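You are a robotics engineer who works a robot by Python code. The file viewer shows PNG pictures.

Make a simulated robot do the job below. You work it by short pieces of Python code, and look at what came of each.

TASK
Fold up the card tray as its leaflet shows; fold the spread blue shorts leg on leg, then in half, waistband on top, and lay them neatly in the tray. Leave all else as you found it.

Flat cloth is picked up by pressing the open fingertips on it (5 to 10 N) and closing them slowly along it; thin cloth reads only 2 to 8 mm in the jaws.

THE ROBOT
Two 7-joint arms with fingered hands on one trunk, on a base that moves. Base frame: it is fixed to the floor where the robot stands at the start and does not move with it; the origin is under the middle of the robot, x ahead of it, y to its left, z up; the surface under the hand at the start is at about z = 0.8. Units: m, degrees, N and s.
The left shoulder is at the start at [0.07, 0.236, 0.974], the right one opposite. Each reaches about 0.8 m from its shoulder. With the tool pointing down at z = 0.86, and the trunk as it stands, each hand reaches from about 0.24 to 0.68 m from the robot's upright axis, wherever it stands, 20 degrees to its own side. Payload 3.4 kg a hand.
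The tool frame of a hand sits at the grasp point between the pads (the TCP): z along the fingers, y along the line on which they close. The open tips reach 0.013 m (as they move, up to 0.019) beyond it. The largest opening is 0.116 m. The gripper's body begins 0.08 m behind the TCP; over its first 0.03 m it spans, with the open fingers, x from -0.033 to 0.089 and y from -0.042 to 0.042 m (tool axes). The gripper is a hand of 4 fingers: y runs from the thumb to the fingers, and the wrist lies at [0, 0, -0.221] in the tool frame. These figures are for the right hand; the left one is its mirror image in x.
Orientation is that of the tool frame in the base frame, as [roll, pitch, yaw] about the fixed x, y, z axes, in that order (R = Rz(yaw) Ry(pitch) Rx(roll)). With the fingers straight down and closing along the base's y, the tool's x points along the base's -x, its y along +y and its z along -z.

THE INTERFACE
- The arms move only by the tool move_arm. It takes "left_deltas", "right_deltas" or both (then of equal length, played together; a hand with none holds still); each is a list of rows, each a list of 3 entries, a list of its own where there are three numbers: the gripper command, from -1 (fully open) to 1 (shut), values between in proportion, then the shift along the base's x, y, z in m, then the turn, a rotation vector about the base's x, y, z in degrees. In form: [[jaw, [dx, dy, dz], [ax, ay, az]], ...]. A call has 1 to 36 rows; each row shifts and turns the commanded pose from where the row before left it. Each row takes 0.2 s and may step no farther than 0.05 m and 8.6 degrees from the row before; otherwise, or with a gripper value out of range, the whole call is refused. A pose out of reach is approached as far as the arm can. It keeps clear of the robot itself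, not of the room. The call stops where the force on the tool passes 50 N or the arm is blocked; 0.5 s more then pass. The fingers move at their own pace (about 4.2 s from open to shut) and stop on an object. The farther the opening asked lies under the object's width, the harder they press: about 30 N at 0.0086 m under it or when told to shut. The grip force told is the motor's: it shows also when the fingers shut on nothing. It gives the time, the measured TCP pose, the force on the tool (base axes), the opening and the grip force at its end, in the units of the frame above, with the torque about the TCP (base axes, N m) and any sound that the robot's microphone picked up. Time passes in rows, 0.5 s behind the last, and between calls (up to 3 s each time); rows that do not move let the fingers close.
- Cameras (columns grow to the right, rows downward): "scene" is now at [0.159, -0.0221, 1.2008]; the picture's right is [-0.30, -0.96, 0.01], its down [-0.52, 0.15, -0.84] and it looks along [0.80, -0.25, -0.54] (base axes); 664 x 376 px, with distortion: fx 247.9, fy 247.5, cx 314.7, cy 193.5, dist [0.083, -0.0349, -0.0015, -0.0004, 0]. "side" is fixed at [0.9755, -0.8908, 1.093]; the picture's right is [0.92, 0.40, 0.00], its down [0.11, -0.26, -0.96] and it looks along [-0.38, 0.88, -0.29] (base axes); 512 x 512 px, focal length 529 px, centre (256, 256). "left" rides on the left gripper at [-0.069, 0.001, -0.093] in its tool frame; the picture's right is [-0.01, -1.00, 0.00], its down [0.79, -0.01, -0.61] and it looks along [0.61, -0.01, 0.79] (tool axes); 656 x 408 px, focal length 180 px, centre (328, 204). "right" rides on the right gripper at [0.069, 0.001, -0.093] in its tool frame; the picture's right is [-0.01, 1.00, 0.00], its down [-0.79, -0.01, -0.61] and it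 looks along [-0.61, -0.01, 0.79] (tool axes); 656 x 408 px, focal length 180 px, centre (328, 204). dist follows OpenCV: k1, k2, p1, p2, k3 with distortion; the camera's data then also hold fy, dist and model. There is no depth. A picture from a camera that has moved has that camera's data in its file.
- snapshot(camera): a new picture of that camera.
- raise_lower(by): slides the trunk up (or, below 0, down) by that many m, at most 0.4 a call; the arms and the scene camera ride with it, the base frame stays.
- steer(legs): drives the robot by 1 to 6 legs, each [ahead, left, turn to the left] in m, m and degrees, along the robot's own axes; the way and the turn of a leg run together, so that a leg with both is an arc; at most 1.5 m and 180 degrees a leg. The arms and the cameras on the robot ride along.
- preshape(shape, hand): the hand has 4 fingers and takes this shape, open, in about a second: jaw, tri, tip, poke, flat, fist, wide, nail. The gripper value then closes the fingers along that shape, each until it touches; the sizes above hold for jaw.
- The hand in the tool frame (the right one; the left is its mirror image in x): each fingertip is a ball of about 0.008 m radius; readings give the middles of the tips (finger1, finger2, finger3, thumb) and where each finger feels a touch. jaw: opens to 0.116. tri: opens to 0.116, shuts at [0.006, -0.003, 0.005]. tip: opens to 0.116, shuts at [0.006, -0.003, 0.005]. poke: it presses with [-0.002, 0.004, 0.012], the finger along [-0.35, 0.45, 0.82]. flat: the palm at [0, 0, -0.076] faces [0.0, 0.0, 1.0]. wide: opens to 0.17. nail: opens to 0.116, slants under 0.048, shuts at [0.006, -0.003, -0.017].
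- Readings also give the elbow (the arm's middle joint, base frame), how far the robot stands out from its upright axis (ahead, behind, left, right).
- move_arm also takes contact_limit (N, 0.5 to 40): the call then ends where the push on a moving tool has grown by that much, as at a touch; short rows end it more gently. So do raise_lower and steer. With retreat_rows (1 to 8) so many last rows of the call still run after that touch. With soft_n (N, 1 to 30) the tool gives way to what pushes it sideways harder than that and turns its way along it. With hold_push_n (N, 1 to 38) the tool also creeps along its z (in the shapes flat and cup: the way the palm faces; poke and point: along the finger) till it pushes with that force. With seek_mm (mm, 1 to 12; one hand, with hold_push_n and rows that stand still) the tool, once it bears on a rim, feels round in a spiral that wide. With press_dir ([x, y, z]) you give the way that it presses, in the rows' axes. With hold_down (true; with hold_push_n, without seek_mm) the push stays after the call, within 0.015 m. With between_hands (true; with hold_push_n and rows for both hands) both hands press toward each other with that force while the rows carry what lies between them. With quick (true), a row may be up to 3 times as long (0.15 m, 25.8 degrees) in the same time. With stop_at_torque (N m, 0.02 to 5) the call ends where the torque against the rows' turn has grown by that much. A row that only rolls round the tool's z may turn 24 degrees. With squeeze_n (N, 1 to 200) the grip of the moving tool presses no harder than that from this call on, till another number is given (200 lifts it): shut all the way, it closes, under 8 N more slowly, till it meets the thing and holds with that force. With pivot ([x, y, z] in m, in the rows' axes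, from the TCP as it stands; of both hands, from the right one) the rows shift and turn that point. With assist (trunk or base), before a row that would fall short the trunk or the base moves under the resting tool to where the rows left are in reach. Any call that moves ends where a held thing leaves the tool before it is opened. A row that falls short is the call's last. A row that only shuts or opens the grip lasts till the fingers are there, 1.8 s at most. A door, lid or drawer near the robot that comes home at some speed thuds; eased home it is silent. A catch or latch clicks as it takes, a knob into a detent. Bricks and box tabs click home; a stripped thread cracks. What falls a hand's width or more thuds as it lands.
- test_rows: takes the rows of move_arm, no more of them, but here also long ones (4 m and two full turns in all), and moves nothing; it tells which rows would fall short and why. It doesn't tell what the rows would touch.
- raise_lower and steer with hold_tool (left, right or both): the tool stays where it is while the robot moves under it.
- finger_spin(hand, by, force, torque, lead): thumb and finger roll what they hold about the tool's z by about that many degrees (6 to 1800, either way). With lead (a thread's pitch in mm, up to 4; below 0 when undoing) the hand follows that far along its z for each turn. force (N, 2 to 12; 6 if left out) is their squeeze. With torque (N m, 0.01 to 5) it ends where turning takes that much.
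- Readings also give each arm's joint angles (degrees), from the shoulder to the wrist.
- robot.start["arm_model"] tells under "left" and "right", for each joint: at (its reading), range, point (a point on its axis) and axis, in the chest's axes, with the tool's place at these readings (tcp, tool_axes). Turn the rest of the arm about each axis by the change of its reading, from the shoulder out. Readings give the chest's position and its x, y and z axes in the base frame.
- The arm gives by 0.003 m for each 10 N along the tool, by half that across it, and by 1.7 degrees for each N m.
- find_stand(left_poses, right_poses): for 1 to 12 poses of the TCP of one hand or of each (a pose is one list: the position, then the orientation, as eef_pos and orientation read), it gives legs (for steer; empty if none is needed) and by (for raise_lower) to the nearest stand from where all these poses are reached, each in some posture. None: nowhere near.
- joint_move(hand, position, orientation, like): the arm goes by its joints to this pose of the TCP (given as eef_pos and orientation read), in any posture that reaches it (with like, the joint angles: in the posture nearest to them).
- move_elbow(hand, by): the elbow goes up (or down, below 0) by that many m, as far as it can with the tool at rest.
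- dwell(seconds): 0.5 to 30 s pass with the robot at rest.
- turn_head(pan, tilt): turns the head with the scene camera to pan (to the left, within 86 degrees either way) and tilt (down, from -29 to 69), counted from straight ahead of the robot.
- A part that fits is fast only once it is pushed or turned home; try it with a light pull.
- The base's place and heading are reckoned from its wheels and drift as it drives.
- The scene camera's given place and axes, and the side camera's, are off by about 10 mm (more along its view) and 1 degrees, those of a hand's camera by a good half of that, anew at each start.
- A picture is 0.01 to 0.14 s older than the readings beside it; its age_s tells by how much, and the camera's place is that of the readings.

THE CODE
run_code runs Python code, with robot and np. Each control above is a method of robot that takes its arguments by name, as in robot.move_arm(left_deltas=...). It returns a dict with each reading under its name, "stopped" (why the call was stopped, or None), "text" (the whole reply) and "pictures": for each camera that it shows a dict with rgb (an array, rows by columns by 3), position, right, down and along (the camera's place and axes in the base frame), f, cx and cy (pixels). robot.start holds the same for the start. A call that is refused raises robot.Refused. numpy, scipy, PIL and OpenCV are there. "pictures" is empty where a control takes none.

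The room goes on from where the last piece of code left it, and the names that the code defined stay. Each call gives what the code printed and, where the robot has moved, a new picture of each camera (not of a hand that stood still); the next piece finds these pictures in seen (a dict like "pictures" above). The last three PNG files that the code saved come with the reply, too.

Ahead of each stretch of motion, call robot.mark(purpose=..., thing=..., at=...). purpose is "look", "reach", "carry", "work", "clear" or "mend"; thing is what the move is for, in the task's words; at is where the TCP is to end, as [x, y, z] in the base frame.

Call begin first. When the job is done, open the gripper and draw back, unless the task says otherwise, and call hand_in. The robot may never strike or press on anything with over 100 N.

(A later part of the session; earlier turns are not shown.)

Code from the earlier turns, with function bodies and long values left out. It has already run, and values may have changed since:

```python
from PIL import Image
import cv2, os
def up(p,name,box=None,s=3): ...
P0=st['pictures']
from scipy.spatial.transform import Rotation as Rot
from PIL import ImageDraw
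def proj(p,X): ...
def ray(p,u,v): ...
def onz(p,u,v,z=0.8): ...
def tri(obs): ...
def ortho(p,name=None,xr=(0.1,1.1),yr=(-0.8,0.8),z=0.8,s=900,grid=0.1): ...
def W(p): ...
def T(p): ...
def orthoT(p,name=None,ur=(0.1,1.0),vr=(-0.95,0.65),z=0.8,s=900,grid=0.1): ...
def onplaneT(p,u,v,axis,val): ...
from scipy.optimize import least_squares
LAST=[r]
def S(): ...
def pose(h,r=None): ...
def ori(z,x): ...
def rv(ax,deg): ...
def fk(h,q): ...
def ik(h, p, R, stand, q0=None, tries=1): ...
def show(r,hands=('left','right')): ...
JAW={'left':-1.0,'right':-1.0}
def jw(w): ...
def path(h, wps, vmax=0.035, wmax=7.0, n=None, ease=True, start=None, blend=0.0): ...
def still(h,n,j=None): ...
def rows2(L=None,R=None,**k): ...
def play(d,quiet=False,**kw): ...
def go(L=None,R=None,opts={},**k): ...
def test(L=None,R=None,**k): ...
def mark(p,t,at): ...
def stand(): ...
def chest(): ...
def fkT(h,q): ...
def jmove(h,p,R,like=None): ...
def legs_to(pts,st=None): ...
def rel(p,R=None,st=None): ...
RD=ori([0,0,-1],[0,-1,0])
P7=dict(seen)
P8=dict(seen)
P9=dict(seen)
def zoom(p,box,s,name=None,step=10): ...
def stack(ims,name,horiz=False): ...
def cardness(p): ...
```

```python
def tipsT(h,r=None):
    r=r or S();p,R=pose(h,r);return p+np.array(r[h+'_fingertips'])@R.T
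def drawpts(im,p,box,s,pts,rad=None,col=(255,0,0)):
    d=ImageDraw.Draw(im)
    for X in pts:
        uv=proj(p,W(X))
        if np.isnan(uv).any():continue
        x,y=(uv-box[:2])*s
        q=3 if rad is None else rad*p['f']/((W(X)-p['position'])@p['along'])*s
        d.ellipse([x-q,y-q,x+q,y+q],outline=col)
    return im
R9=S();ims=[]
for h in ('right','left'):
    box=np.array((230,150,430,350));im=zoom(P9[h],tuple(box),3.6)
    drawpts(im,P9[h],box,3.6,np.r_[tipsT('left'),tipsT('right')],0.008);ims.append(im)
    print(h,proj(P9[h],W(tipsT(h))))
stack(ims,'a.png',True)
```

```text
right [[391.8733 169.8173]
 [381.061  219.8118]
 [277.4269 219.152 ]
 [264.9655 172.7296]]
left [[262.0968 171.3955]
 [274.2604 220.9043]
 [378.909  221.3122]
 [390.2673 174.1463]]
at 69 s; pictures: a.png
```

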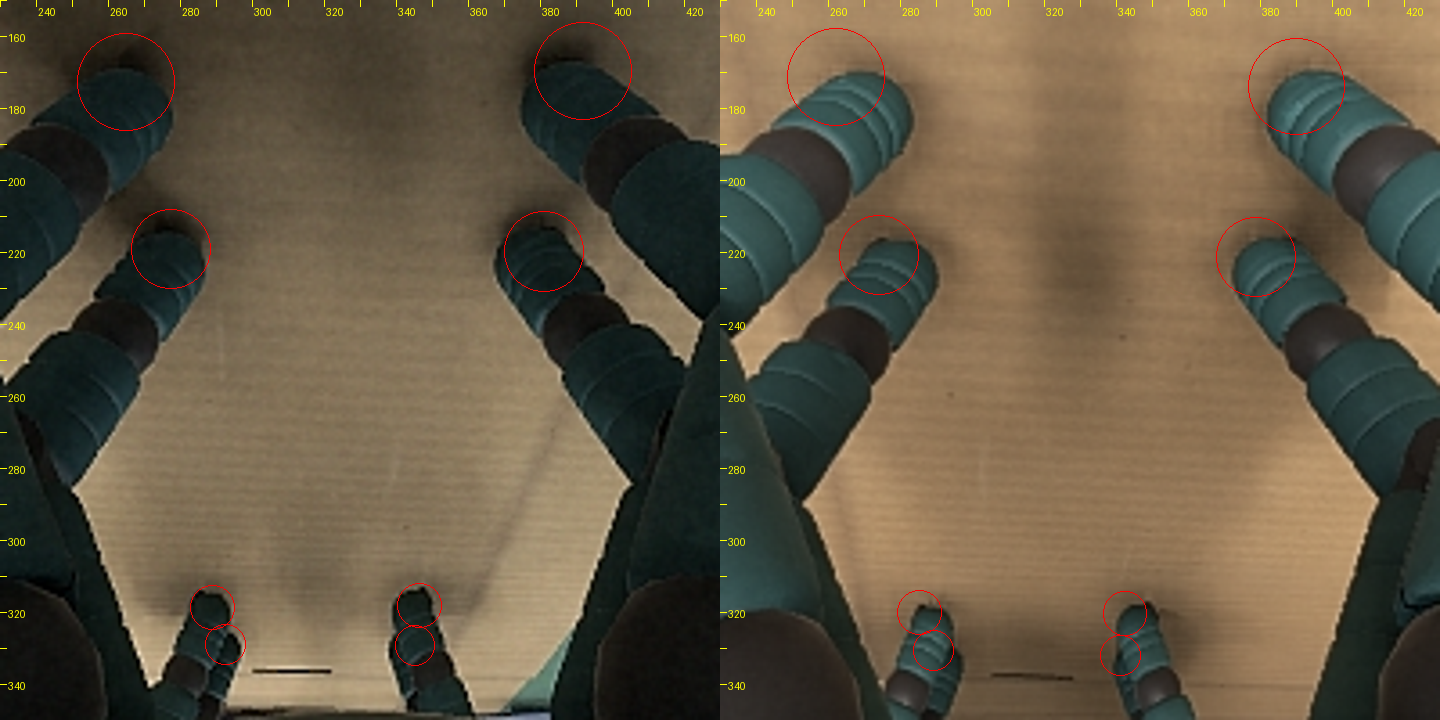

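```python
CAL={k:np.zeros(6) for k in ('left','right','scene','side')}
def cal(p,name,c=None):
    c=CAL[name] if c is None else c
    M=np.stack([p['right'],p['down'],p['along']],1);q=dict(p)
    U,_,Vt=np.linalg.svd(M);M=U@Vt
    q['position']=p['position']+M@c[3:];M=M@Rot.from_rotvec(c[:3]).as_matrix()
    q['right'],q['down'],q['along']=M.T;return q
OB=[]
def add(P,cam,lst):
    for f,sa,sb,x,y in lst: OB.append((P[cam],cam,f,sa,sb,x,y))
add(P7,'right',[('s1',-1,-1,187.3,152.6),('s2',-1,-1,218.7,154.9),('s2',1,-1,42.7,140),('s1',1,-1,76.9,142.7),('cut',-1,-1,262.7,156.4),('cor',-1,-1,300.7,159.3),('inn',-1,-1,239.1,40.2),('e1',-1,-1,253.6,33.6),('e2',-1,-1,281.1,37.1),('cut',-1,1,280.5,296),('cor',-1,1,300,296.5),('cut',1,1,148.3,291),('s2',-1,1,258,294.5)])
add(P8,'right',[('s2',1,-1,18.6,70.3),('s1',1,-1,89.3,77.3),('s1',-1,-1,299,98.1),('s2',-1,-1,358,104),('cut',-1,-1,438.8,105.8),('cor',-1,-1,505.5,112.3),('s1',-1,1,300.8,321.3),('s2',-1,1,321.8,321.5)])
add(P9,'right',[('s1',-1,-1,297,106),('s2',-1,-1,366.9,112.9),('cut',-1,-1,462,114.8),('cor',-1,-1,540.3,122.3),('s1',-1,1,300,336.3),('s2',-1,1,322.3,336.5)])
add(P7,'left',[('s2',-1,1,491,102),('s1',-1,1,523.5,106.5),('s1',1,1,625.6,119.6),('cut',-1,1,444.5,91.3),('cor',-1,1,399,85.8),('s2',-1,-1,388,283.3),('s1',-1,-1,404.8,284.5),('cut',-1,-1,364.5,283),('inn',-1,-1,358,306.3)])
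add(P8,'left',[('cor',-1,1,145,45.3),('cut',-1,1,233.5,56),('s2',-1,1,326.8,75.8),('s1',-1,1,388.8,83.6),('s1',1,1,573.3,105.6),('s2',1,1,625.1,112),('s2',-1,-1,307.8,321.3),('s1',-1,-1,329,322.3),('cut',-1,-1,277.3,321),('s1',1,-1,397,324.3)])
add(P9,'left',[('cor',-1,1,94,36.3),('cut',-1,1,206.5,50.5),('s2',-1,1,322.9,75.1),('s1',-1,1,398.8,84.3),('s2',-1,-1,305.5,337.5),('s1',-1,-1,328,338.5)])
add(P7,'scene',[('s2',1,1,256.8,154.6),('s1',1,1,254.4,162.6),('s2',1,-1,362.8,161),('s1',1,-1,363.6,169.4),('s1',-1,-1,364.4,200),('s2',-1,-1,365.4,211),('cor',-1,-1,367.5,244),('cor',1,1,261.5,135.4),('cor',1,-1,362.5,141)])
add(P0,'side',[('s2',-1,1,258.4,249.2),('s1',-1,1,277.2,250.6),('s1',1,1,339,254.2),('s2',1,1,358.6,255.6),('s2',-1,-1,206.4,318.9),('s1',-1,-1,232.3,320.9),('s1',1,-1,322,329.8),('s2',1,-1,350.7,332),('cut',-1,-1,168.4,317.3),('cut',1,-1,392,338.2),('cor',1,-1,430.2,340.5),('cor',-1,-1,137.7,313.9),('inn',-1,-1,143.6,351.8),('inn',1,-1,387.7,377.7)])
names=['s1','s2','cut','cor','inn','e1','e2']
d0=np.array([[.06,.17],[.095,.17],[.15,.175],[.195,.178],[.145,.28],[.155,.28],[.18,.28]])
TIP={'right':[(388,180),(378,223.5),(275.5,225),(265,182)],'left':[(270,183),(279.5,227),(383.5,227),(395.5,183)]}
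nom={'right':np.array([[.019,.0375,.004],[-.019,.0375,.004],[-.019,-.0375,.004],[.019,-.0375,.004]])};nom['left']=nom['right']*[-1,1,1]
cams=list(CAL);ZC=0.8035
def res(x):
    C={k:x[6*i:6*i+6] for i,k in enumerate(cams)};bp=x[24:27];D=dict(zip(names,x[27:].reshape(-1,2)));out=[]
    Rb=rv([0,0,1],bp[2])
    for p,cam,f,sa,sb,u,v in OB:
        X=np.array([bp[0],bp[1],ZC])+Rb@[sa*D[f][0],sb*D[f][1],0]
        out+=list((proj(cal(p,cam,C[cam]),W(X))-[u,v])/0.7)
    for h in TIP:
        pp,Rr=pose(h,R9);out+=list(((proj(cal(P9[h],h,C[h]),W(pp+nom[h]@Rr.T))-TIP[h])/[1.0,3.0]).ravel())
    for k in cams:
        s=0.6 if k in('left','right') else 1.2
        out+=list(C[k][:3]/np.radians(s))+list(C[k][3:]/(0.01*s))
    return np.array(out)
sol=least_squares(res,np.r_[np.zeros(24),0.645,-0.32,-5,d0.ravel()],x_scale=np.r_[np.ones(24)*.01,.01,.01,1,np.ones(14)*.01])
x=sol.x
for i,k in enumerate(cams): CAL[k]=x[6*i:6*i+6];print(k,np.degrees(CAL[k][:3]),CAL[k][3:])
print(x[24:27]);DIM=dict(zip(names,x[27:].reshape(-1,2)));print(DIM)
e=sol.fun[:2*len(OB)].reshape(-1,2)*0.7
for k in cams: print(k,np.sqrt((e[[o[1]==k for o in OB]]**2).mean()))
print(sol.fun[2*len(OB):2*len(OB)+16])
orthoT(cal(P7['right'],'right'),'a.png',ur=(0.40,0.75),vr=(-0.63,-0.43),z=ZC,s=4000,grid=0.01)
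```

```text
left [0.6439 0.1938 0.6981] [-0.0036 -0.003  -0.0011]
right [0.0453 0.512  0.4619] [ 0.0006 -0.0042 -0.0033]
scene [0.7339 0.3745 0.7402] [-0.0018  0.003  -0.0033]
side [-0.5296 -0.1781 -0.1488] [-0.0002 -0.004   0.0045]
[ 0.6401 -0.3238 -5.4619]
{'s1': array([0.0599, 0.1712]), 's2': array([0.0966, 0.1712]), 'cut': array([0.1481, 0.1748]), 'cor': array([0.1937, 0.1748]), 'inn': array([0.1404, 0.2782]), 'e1': array([0.1536, 0.2838]), 'e2': array([0.1765, 0.2839])}
left 0.27234487543780744
right 0.22482716359029278
scene 0.29819622703498505
side 0.30969686527656515
[-0.7002 -0.1466 -0.5371  0.4097  0.221   0.3896 -0.7977 -0.2726 -0.2498
 -0.4407  0.1956  0.1931 -0.728   0.0297 -1.1315 -0.5365]
at 69 s; pictures: a.png
```

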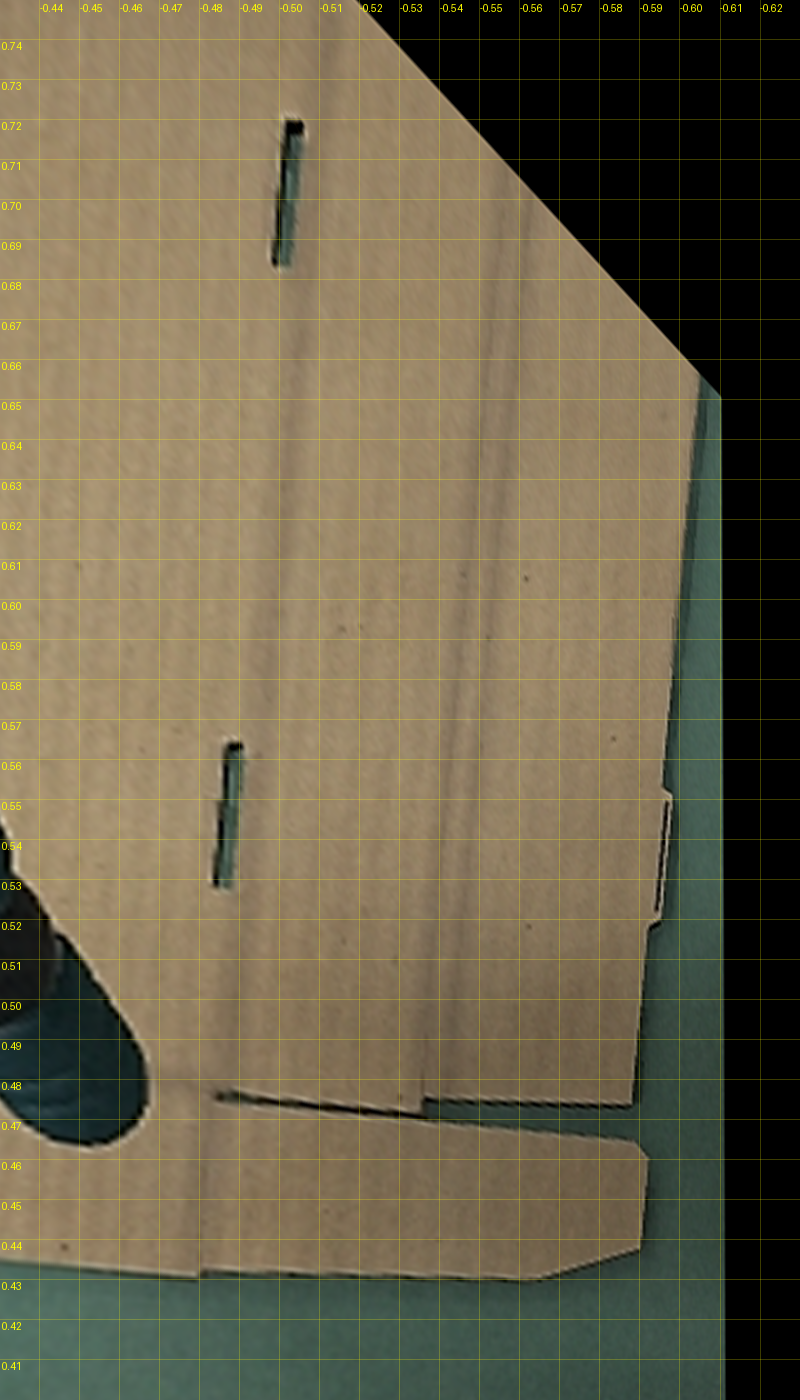

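```python
BL=np.array([0.6401,-0.3238,-5.46])
def B(p,bl=None):
    bl=BL if bl is None else bl
    p=np.asarray(p,float);return p@rv([0,0,1],bl[2]).T+[bl[0],bl[1],0]
def Binv(p,bl=None):
    bl=BL if bl is None else bl
    return (np.asarray(p,float)-[bl[0],bl[1],0])@rv([0,0,1],bl[2])
def ride(h,bls,bl0=None):
    bl0=BL if bl0 is None else bl0
    p,R=pose(h);q=Binv(p,bl0)
    return [(B(q,b),rv([0,0,1],b[2]-bl0[2])@R) for b in bls]
tg=[[0.632,-0.40,0]]
mark('carry','card tray',ride('right',[[0.39,-0.405,0]])[0][0])
test(L=ride('left',tg+[[0.39,-0.405,0]]),R=ride('right',tg+[[0.39,-0.405,0]]))
d=rows2(L=ride('left',tg),R=ride('right',tg),vmax=0.012)
d={k:still(k[:-7],2)+v for k,v in d.items()}
r=play(d,hold_push_n=5)
```

```text
11 rows: every row is in reach
left fingertips at the last pose, as now bent (base frame): [[0.339, -0.199, 0.812], [0.354, -0.234, 0.812], [0.424, -0.205, 0.812], [0.409, -0.17, 0.812]]
right fingertips at the last pose, as now bent (base frame): [[0.421, -0.438, 0.812], [0.407, -0.403, 0.812], [0.477, -0.374, 0.812], [0.492, -0.409, 0.813]]
t 72.2 stopped: None
  left p [ 0.5475 -0.2978  0.8162] z [ 0.  0. -1.] x [ 0.09 -1.    0.  ] F [1.2 2.6 5.5] w 0.0602 g 0.2 q [90, 10, -115, 67, -80, 66, 60] el [ 0.34 -0.09  1.16]
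  right p [ 0.5526 -0.5134  0.8168] z [-0.  0. -1.] x [ 0.09 -1.   -0.  ] F [0.6 2.4 5.7] w 0.0598 g 0.1 q [89, 30, -113, 77, -86, 67, 41] el [ 0.32 -0.7   1.16]
   left_touch : [[-0.0185, 0.0416, 0.0139], [0.0189, 0.042, 0.0124], [0.0189, -0.0421, 0.0135], [-0.017, -0.0413, 0.0131]]
   right_touch : [[0.0195, 0.0417, 0.013], None, [-0.0165, -0.042, 0.0127], [0.0214, -0.0417, 0.0133]]
   left joints allow a turn about the tool's z of : [220.0, -120.0]
   right joints allow a turn about the tool's z of : [130.0, -210.0]
at 72 s; pictures: scene, right, left, side
```

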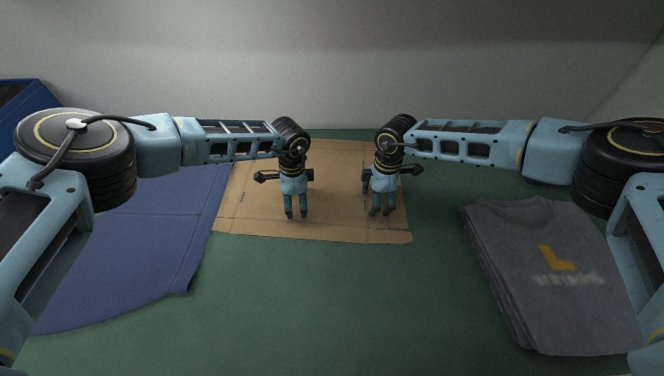

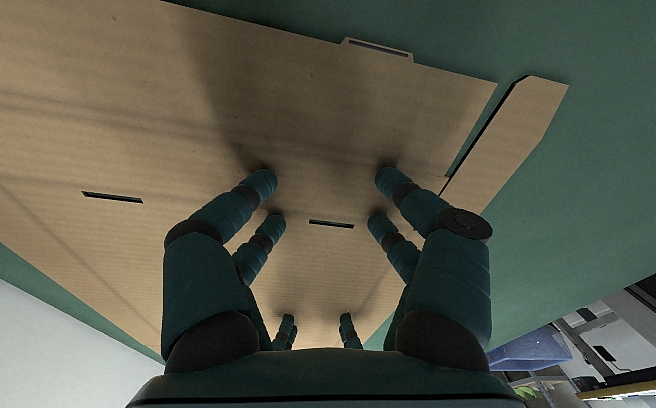

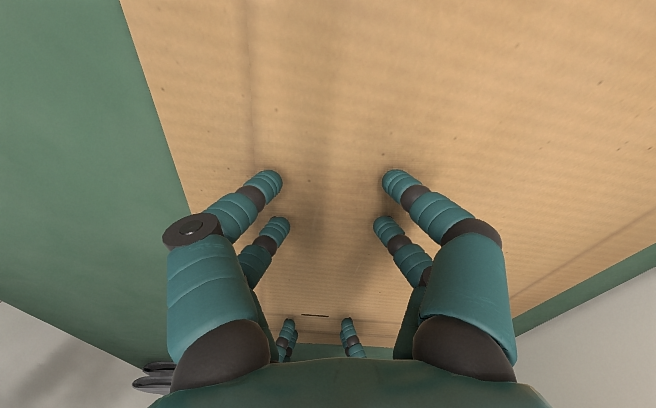

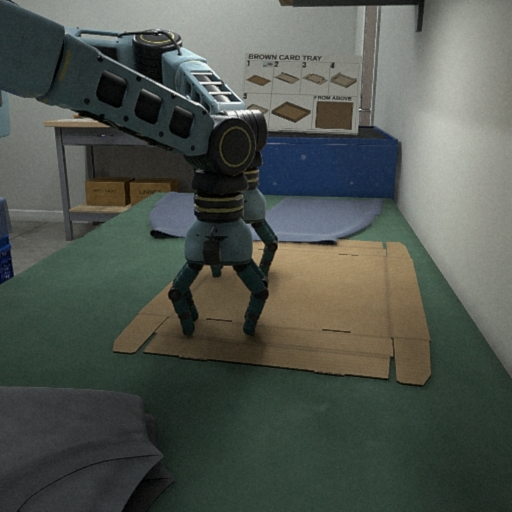

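```python
mark('mend','card tray',[0.555,-0.43,0.817])
r=go(L=[([0.55,-0.29,0.83],RD,-1),([0.572,-0.235,0.83],RD),([0.572,-0.235,0.820],RD)],R=[([0.553,-0.505,0.83],RD,-1),([0.556,-0.43,0.83],RD),([0.556,-0.43,0.820],RD)],vmax=0.012,n=11)
r=play({'left_deltas':still('left',5),'right_deltas':still('right',5)},hold_push_n=7)
print(r['left_fingertips'])
```

```text
t 75.0 stopped: None
  left p [ 0.5718 -0.2358  0.8182] z [ 0. -0. -1.] x [ 0. -1.  0.] F [0.6 0.  0.3] w 0.1156 g 0.0 q [90, 18, -115, 66, -81, 66, 47] el [ 0.34 -0.05  1.16]
  right p [ 0.5564 -0.4311  0.8182] z [-0.  0. -1.] x [ 0. -1. -0.] F [ 0.3  0.2 -0.1] w 0.1156 g 0.0 q [88, 17, -111, 70, -85, 68, 52] el [ 0.34 -0.64  1.15]
   left joints allow a turn about the tool's z of : [210.0, -130.0]
   right joints allow a turn about the tool's z of : [120.0, -220.0]
t 76.7 stopped: None
  left p [ 0.5718 -0.2358  0.8142] z [ 0. -0. -1.] x [ 0. -1.  0.] F [1.6 0.5 6.3] w 0.1136 g 0.0 q [89, 17, -115, 65, -80, 66, 46] el [ 0.34 -0.05  1.16]
  right p [ 0.5563 -0.4314  0.8147] z [ 0.  0. -1.] x [-0. -1. -0.] F [ 0.4 -0.1  8.6] w 0.1159 g 0.1 q [87, 17, -111, 69, -85, 68, 52] el [ 0.34 -0.64  1.15]
   left_mean force : [1.02, 0.39, 4.09]
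   left_touch : [[-0.019, 0.0665, 0.0105], [0.0184, 0.0667, 0.0114], [0.0195, -0.0673, 0.0117], None]
   right_mean force : [0.43, -0.15, 5.01]
   right_touch : [[0.0191, 0.0667, 0.0111], [-0.0188, 0.0673, 0.0115], [-0.0185, -0.0655, 0.011], [0.0181, -0.066, 0.0114]]
   left joints allow a turn about the tool's z of : [210.0, -130.0]
   right joints allow a turn about the tool's z of : [120.0, -220.0]
[[-0.019, 0.0677, 0.0038], [0.0194, 0.0663, 0.005], [0.0189, -0.0671, 0.0052], [-0.0197, -0.0659, 0.0041]]
at 77 s; pictures: scene, right, left, side
```

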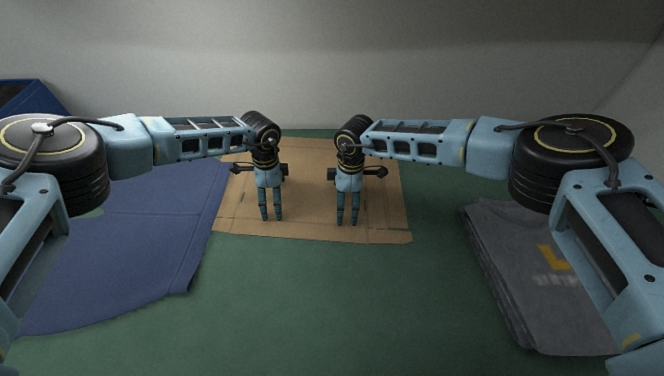

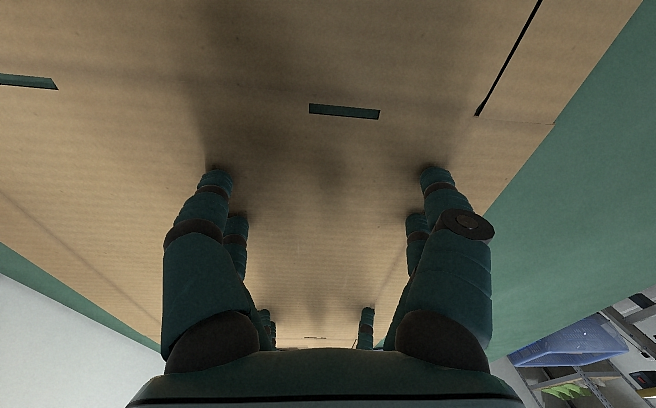

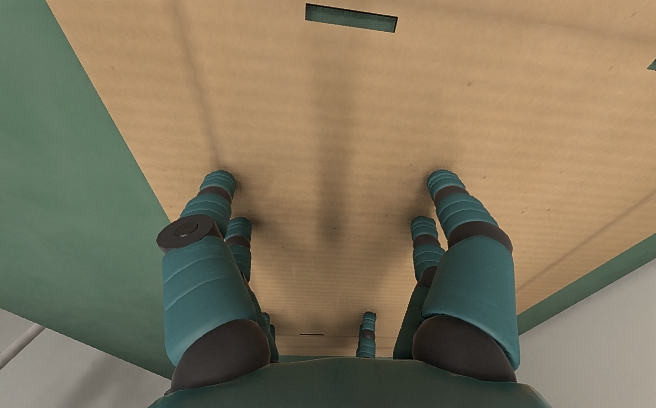

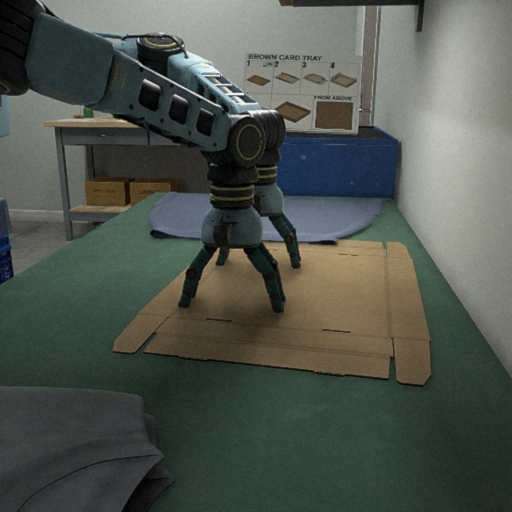

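```python
tg=[[0.638,-0.350,-3.6]]
mark('carry','card tray',ride('right',[[0.632,-0.40,0]])[0][0])
r=go(L=ride('left',tg),R=ride('right',tg),vmax=0.008,opts=dict(hold_push_n=7))
```

```text
t 78.5 stopped: None
  left p [ 0.5672 -0.2619  0.8144] z [ 0. -0. -1.] x [ 0.03 -1.    0.  ] F [1.5 3.4 5.7] w 0.1146 g 0.0 q [89, 14, -114, 64, -80, 67, 50] el [ 0.34 -0.07  1.16]
  right p [ 0.5577 -0.4573  0.8148] z [ 0. -0. -1.] x [ 0.03 -1.    0.  ] F [-0.1  4.1  6.5] w 0.1139 g 0.0 q [88, 21, -111, 71, -86, 68, 48] el [ 0.33 -0.66  1.15]
   left_touch : [[-0.019, 0.0666, 0.0111], [0.019, 0.0653, 0.0112], [0.0191, -0.0664, 0.0105], [-0.0183, -0.0649, 0.011]]
   right_touch : [[0.0191, 0.0667, 0.0108], [-0.0194, 0.065, 0.0113], [-0.0198, -0.0653, 0.0104], [0.0191, -0.0653, 0.0114]]
   left joints allow a turn about the tool's z of : [210.0, -130.0]
   right joints allow a turn about the tool's z of : [130.0, -210.0]
at 79 s; pictures: scene, right, left, side
```

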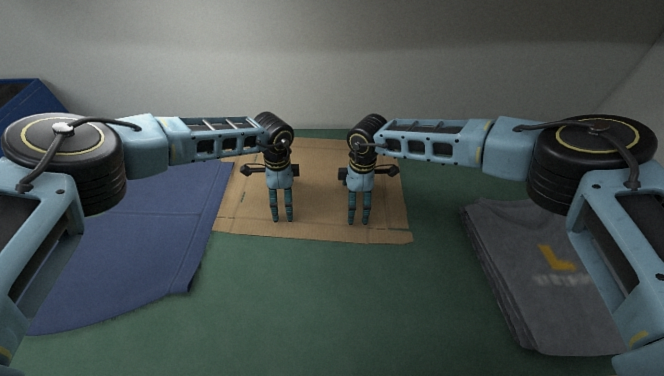

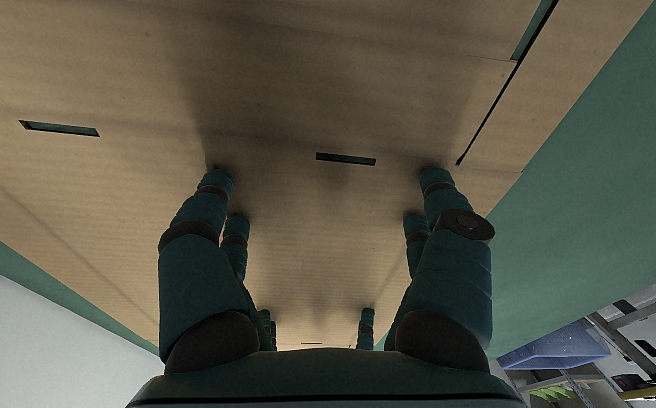

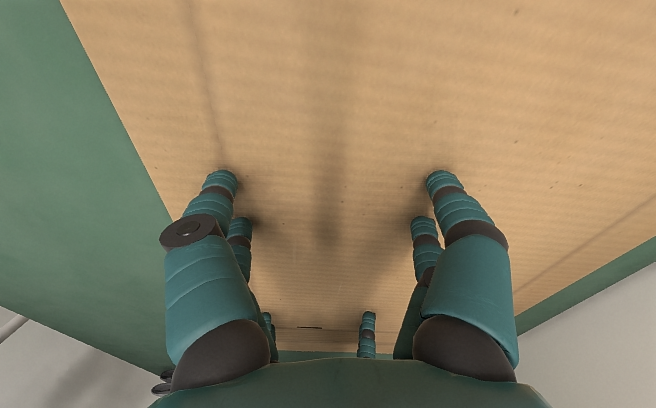

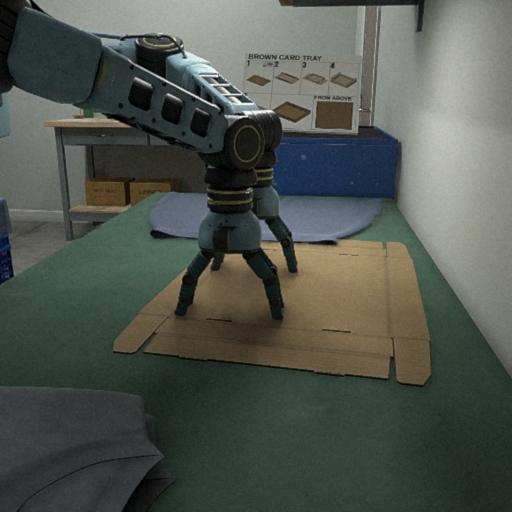

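```python
a_=P0['side']['rgb'][330:390,100:440].mean(2).astype(np.float32);b_=seen['side']['rgb'][330:390,100:440].mean(2).astype(np.float32)
print('shift of the blank in the side picture',cv2.phaseCorrelate(a_,b_,cv2.createHanningWindow(a_.shape[::-1],cv2.CV_32F)))
Rb=rv([0,0,1],BL[2])@RD
mark('reach','card tray',B([-0.175,-0.05,0.82]))
pL=B([-0.085,0.085,0.0]);print(pL)
r=go(L=[([0.567,-0.262,0.828],None,jw(0.06)),(pL+[0,0,0.828],Rb)],R=[([0.555,-0.455,0.835],None,jw(0.06)),(B([-0.172,-0.05,0.845]),Rb,jw(0.045))],vmax=0.015)
r=robot.preshape(shape='nail',hand='right');show(r,['right']);print(r['right_fingertips'])
JAW['right']=-1
```

```text
shift of the blank in the side picture ((-0.036213109432310375, 0.05088471346475387), 0.7068967501322428)
[ 0.5636 -0.2311  0.    ]
t 82.0 stopped: None
  left p [ 0.5627 -0.233   0.8255] z [ 0. -0. -1.] x [-0.09 -1.    0.  ] F [ 0.9 -0.8  0.3] w 0.0602 g 0.1 q [91, 20, -114, 71, -82, 67, 43] el [ 0.33 -0.04  1.17]
  right p [ 0.4641 -0.3599  0.8424] z [ 0.01 -0.   -1.  ] x [-0.09 -1.    0.  ] F [0.5 0.4 0.5] w 0.0445 g 0.0 q [92, 15, -111, 90, -90, 70, 81] el [ 0.34 -0.63  1.17]
   left joints allow a turn about the tool's z of : [210.0, -130.0]
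   right joints allow a turn about the tool's z of : [100.0, -240.0]
t 83.0 stopped: None
  right p [ 0.4641 -0.36    0.8425] z [ 0.01 -0.   -1.  ] x [-0.09 -1.    0.  ] F [0.6 0.2 0.2] w 0.1159 g 0.0 q [92, 15, -111, 90, -90, 70, 81] el [ 0.34 -0.63  1.17]
[[0.019, 0.0654, 0.0052], [-0.0191, 0.0644, 0.0052], [-0.019, -0.0651, 0.0054], [0.0185, -0.0647, 0.0044]]
at 83 s; pictures: scene, right, left, side
```

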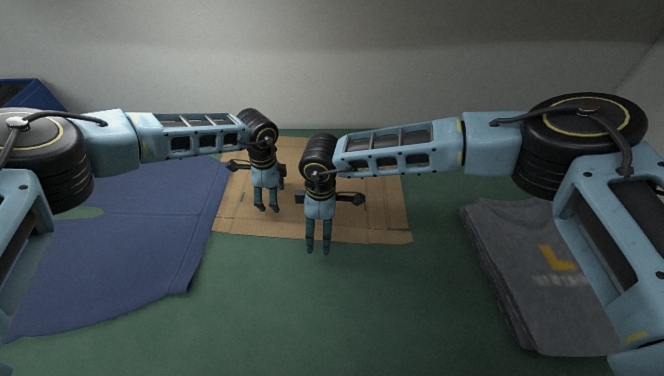

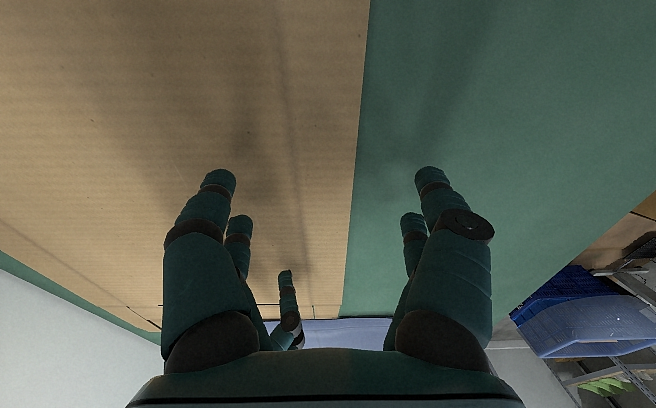

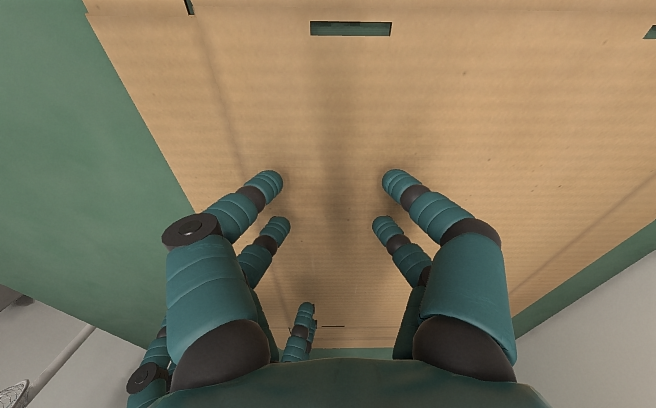

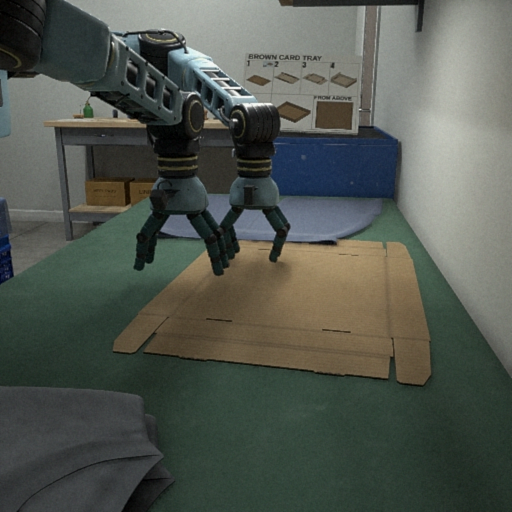

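```python
CMD={}
def cmdpose(h):
    p,R=pose(h);F=T(S()[h+'_wrist_force'])-[0.4,0,0.3]
    if np.linalg.norm(F)>1.5: p=p-0.00033*F
    return p,R
_path=path
def path(h,wps,**k):
    k.setdefault('start',cmdpose(h));return _path(h,wps,**k)
def show(r,hands=('left','right')):
    LAST[0]=r
    print('t',r['time'],'stopped:',r['stopped'])
    for h in hands:
        p,R=pose(h,r)
        print(' ',h,'p',np.round(p,4),'B',np.round(Binv(p)[:2],4),'z',np.round(R[:,2],2),'x',np.round(R[:,0],2),'F',np.round(T(r[h+'_wrist_force']),1),'w',r[h+'_grip_width'],'g',r[h+'_grasp_force'],'q',np.round(r[h+'_joint angles']).astype(int).tolist(),'el',np.round(T(r[h+'_elbow']),2))
    known=set(robot.start.keys())
    for k in r:
        if k not in known and 'allow a turn' not in k and not k.startswith('stopped'): print('  ',k,':',r[k])
    for l in r['text'].split('\n'):
        if ':' not in l or l.split(':')[0] not in r: print('  >',l)
mark('work','card tray',B([-0.172,-0.05,0.82]))
r=go(L=[(pL+[0,0,0.8185],Rb)],R=[(B([-0.175,-0.05,0.835]),Rb,jw(0.044))],n=7)
print(r['right_fingertips'])
r=play({'left_deltas':still('left',5)},hold_push_n=12,hold_down=True)
print(r['right_fingertips'],r['right_grip_width'])
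```

```text
t 84.9 stopped: None
  left p [ 0.5637 -0.2315  0.818 ] B [-0.0848  0.0846] z [ 0.  0. -1.] x [-0.09 -1.   -0.  ] F [ 0.4 -0.2  0.4] w 0.0602 g 0.0 q [90, 20, -115, 69, -82, 66, 43] el [ 0.33 -0.04  1.16]
  right p [ 0.4619 -0.3568  0.8346] B [-0.1743 -0.0498] z [ 0.  0. -1.] x [-0.1 -1.  -0. ] F [ 0.5 -0.4  0. ] w 0.0442 g 0.1 q [91, 14, -111, 90, -90, 69, 81] el [ 0.34 -0.63  1.17]
[[0.0194, 0.0271, -0.0154], [-0.0192, 0.0271, -0.0156], [-0.0188, -0.0266, -0.0143], [0.0189, -0.0271, -0.014]]
t 86.3 stopped: None
  left p [ 0.5637 -0.2312  0.8161] B [-0.0848  0.0849] z [ 0. -0. -1.] x [-0.09 -1.    0.  ] F [ 0.7 -0.  12.5] w 0.0598 g 0.0 q [90, 20, -114, 69, -82, 66, 42] el [ 0.33 -0.04  1.16]
   left_mean force : [0.59, 0.29, 9.66]
   left_still pressing with : 12
   left_touch : [None, [0.0187, 0.0415, 0.0123], [0.0188, -0.0413, 0.0129], [-0.0167, -0.0417, 0.0126]]
   right_mean force : [0.46, -0.25, 0.02]
[[0.0195, 0.0282, -0.0148], [-0.0192, 0.0271, -0.0156], [-0.0188, -0.0266, -0.0143], [0.0188, -0.0279, -0.0144]] 0.0442
at 86 s; pictures: scene, right, left, side
```

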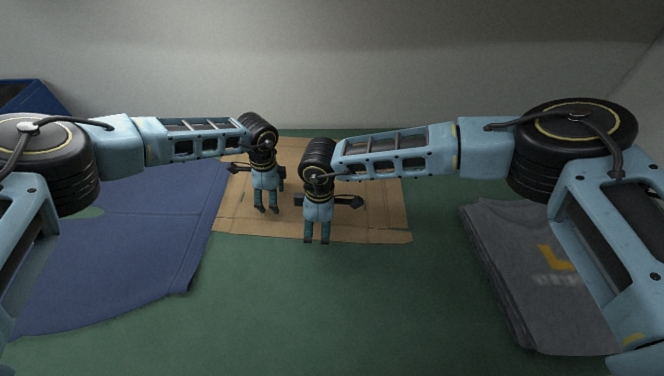

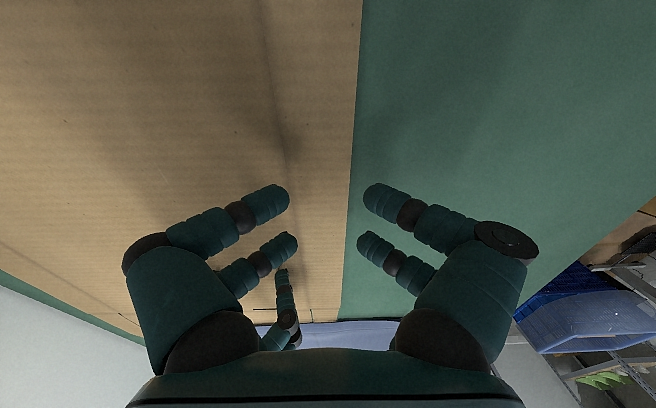

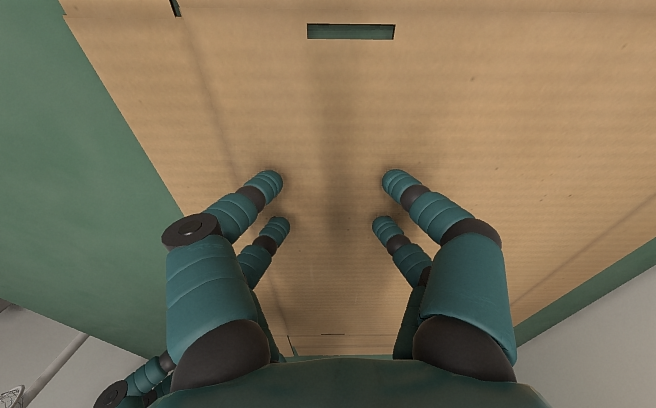

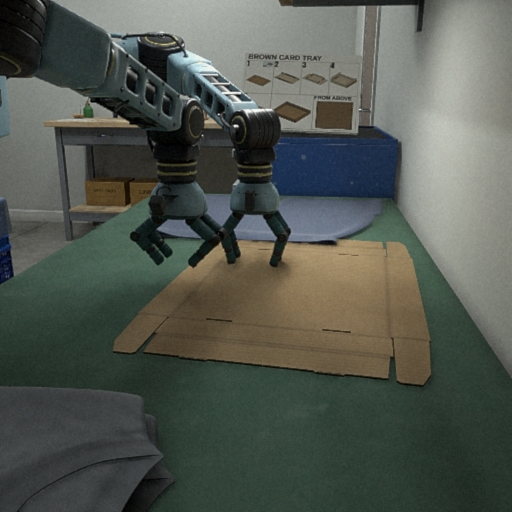

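```python
ZT=0.8005
def RB(z,x): return rv([0,0,1],BL[2])@ori(z,x)
def tcp_for(pt,R,c): return np.asarray(pt)-R@np.asarray(c)
CN=np.array([0,0.027,-0.015])
t=np.radians(10);Rn=RB([np.sin(t),0,-np.cos(t)],[0,-1,0])
b0=-0.04
mark('work','card tray',tcp_for(B([-0.19,b0,0.81]),Rn,CN))
r=go(R=[(tcp_for(B([-0.205,b0,0.816]),Rn,CN),Rn)],vmax=0.012)
r=play({'right_deltas':still('right',6)},hold_push_n=3,press_dir=[0,0,-1])
print(Binv(tipsT('right')))
```

```text
t 87.9 stopped: None
  right p [ 0.4614 -0.3469  0.8062] B [-0.1756 -0.04  ] z [ 0.18 -0.01 -0.98] x [-0.1  -1.   -0.01] F [ 0.1 -0.3  0.1] w 0.0442 g 0.1 q [92, 11, -117, 94, -103, 63, 94] el [ 0.34 -0.61  1.17]
   left_still pressing with : 12
   left_touch : [None, [0.019, 0.0397, 0.0128], [0.0191, -0.0421, 0.0121], [-0.0165, -0.0416, 0.0128]]
t 89.5 stopped: None
  right p [ 0.4615 -0.3474  0.8007] B [-0.1756 -0.0405] z [ 0.17 -0.01 -0.98] x [-0.1  -1.   -0.01] F [ 0.1 -0.3  0.8] w 0.0442 g 0.0 q [91, 11, -118, 93, -103, 62, 94] el [ 0.34 -0.61  1.16]
   left_mean force : [0.12, 0.52, 12.78]
   left_still pressing with : 12
   left_touch : [None, [0.0191, 0.0414, 0.0132], [0.0184, -0.0423, 0.013], [-0.0227, -0.0424, 0.0133]]
   right_mean force : [0.38, -0.24, -0.01]
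[[-0.2059 -0.06    0.8103]
 [-0.2049 -0.0213  0.8115]
 [-0.1518 -0.0218  0.8195]
 [-0.1506 -0.0594  0.8196]]
at 90 s; pictures: scene, right, side
```

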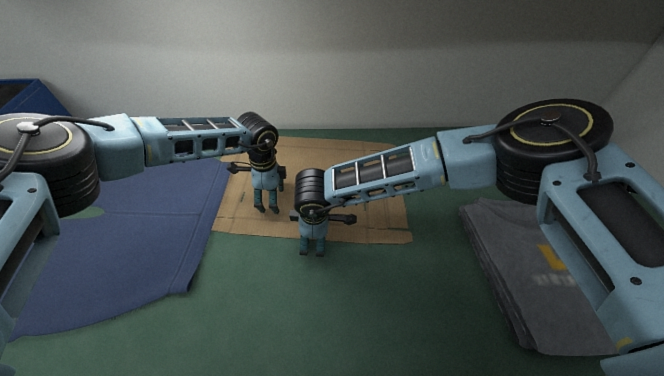

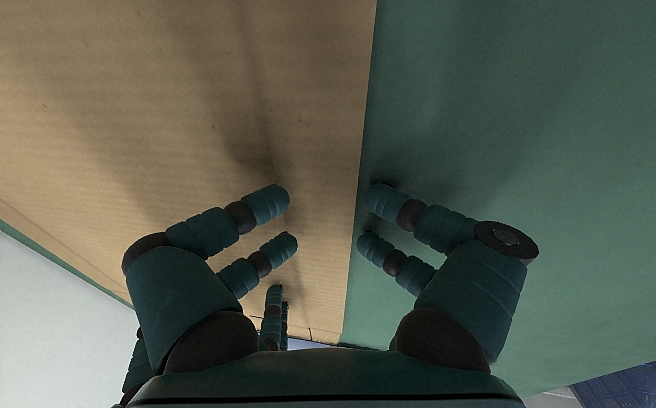

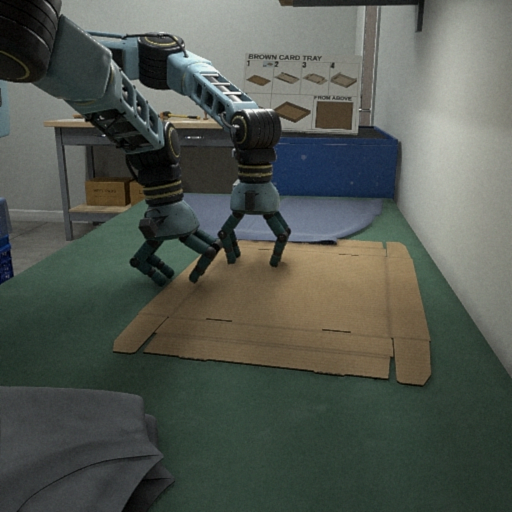

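```python
da=rv([0,0,1],BL[2])@[1,0,0]
rows=still('right',5)+[[JAW['right'],W(da*0.002).tolist(),[0,0,0]] for _ in range(7)]
r=play({'right_deltas':rows},hold_push_n=3,press_dir=[0,0,-1])
print(Binv(tipsT('right')))
```

```text
t 92.4 stopped: None
  right p [ 0.4717 -0.348   0.8015] B [-0.1654 -0.0401] z [ 0.17 -0.01 -0.99] x [-0.09 -1.   -0.01] F [-10.3  -0.4   5.5] w 0.0452 g 0.1 q [90, 10, -117, 90, -102, 62, 91] el [ 0.34 -0.61  1.16]
   left_still pressing with : 12
   left_touch : [None, [0.0189, 0.0411, 0.0131], [0.0188, -0.0423, 0.0128], [-0.017, -0.0431, 0.0129]]
   right_touch : [[0.0192, 0.0278, -0.0068], [-0.0176, 0.0282, -0.0057], None, None]
[[-0.195  -0.0585  0.8107]
 [-0.1952 -0.0213  0.8118]
 [-0.1416 -0.0214  0.8202]
 [-0.1403 -0.059   0.8203]]
at 92 s; pictures: scene, right, side
```

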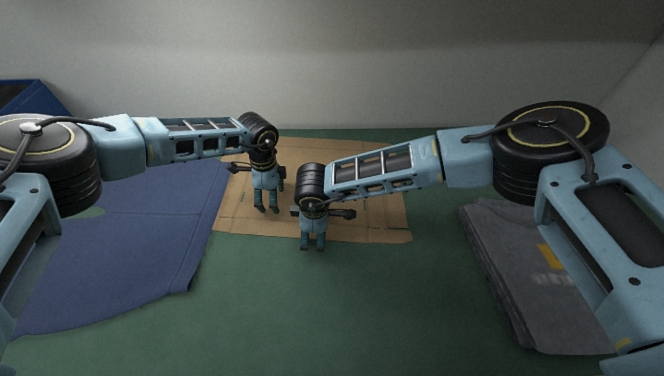

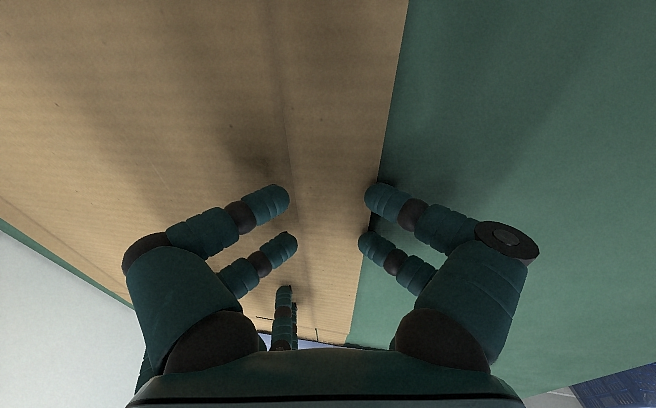

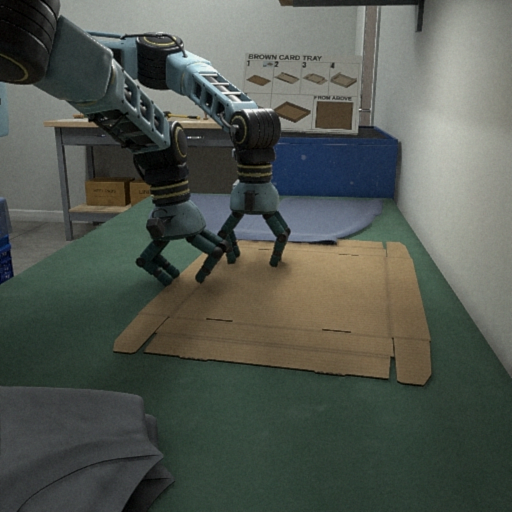

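```python
def drows(h,ds,j=None): return [[JAW[h] if j is None else j,W(d).tolist(),[0,0,0]] for d in ds]
up_=np.array([0,0,1.0])
r=play({'right_deltas':drows('right',[up_*0.002+da*0.0002]*5)})
print(Binv(tipsT('right')))
```

```text
t 94.0 stopped: None
  right p [ 0.4773 -0.3484  0.8094] B [-0.1597 -0.04  ] z [ 0.17 -0.01 -0.98] x [-0.1  -1.   -0.01] F [ 0.6 -0.1 -0.4] w 0.0439 g 0.0 q [91, 11, -116, 91, -101, 63, 91] el [ 0.34 -0.61  1.17]
   left_still pressing with : 12
   left_touch : [None, [0.0182, 0.0418, 0.0134], [0.0179, -0.0397, 0.013], [-0.0229, -0.0407, 0.0131]]
[[-0.1884 -0.0591  0.8193]
 [-0.1888 -0.0218  0.8192]
 [-0.136  -0.0213  0.8282]
 [-0.1348 -0.0589  0.8283]]
at 94 s; pictures: scene, right, side
```

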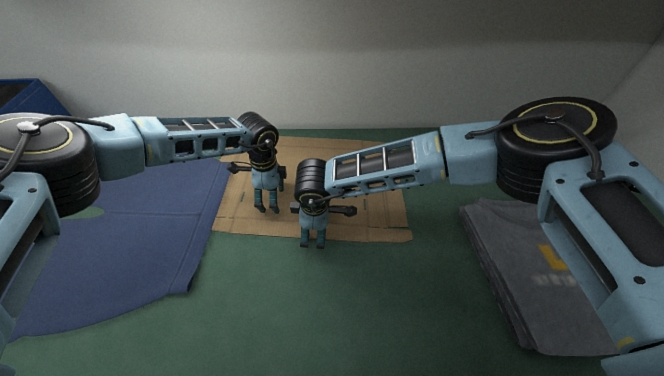

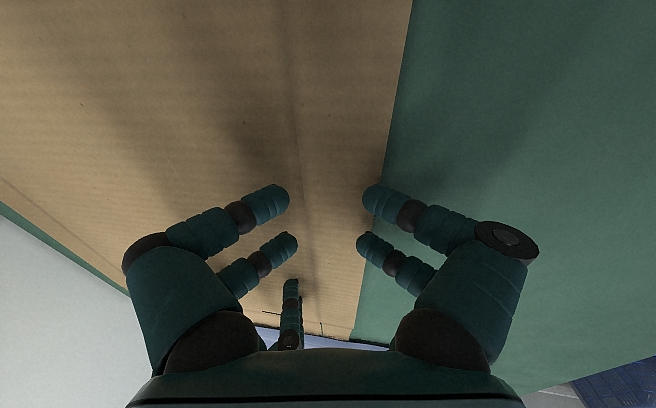

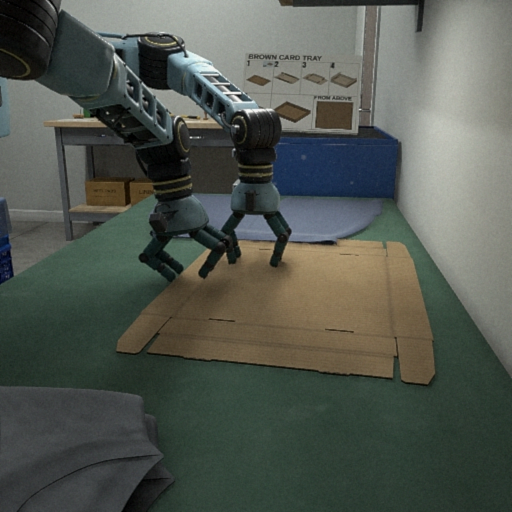

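```python
P10=dict(seen)
stack([zoom(P10['side'],(110,220,270,360),7)],'a.png')
zoom(P10['right'],(230,150,450,350),6,'b.png')
```

```text
at 94 s; pictures: a.png, b.png
```

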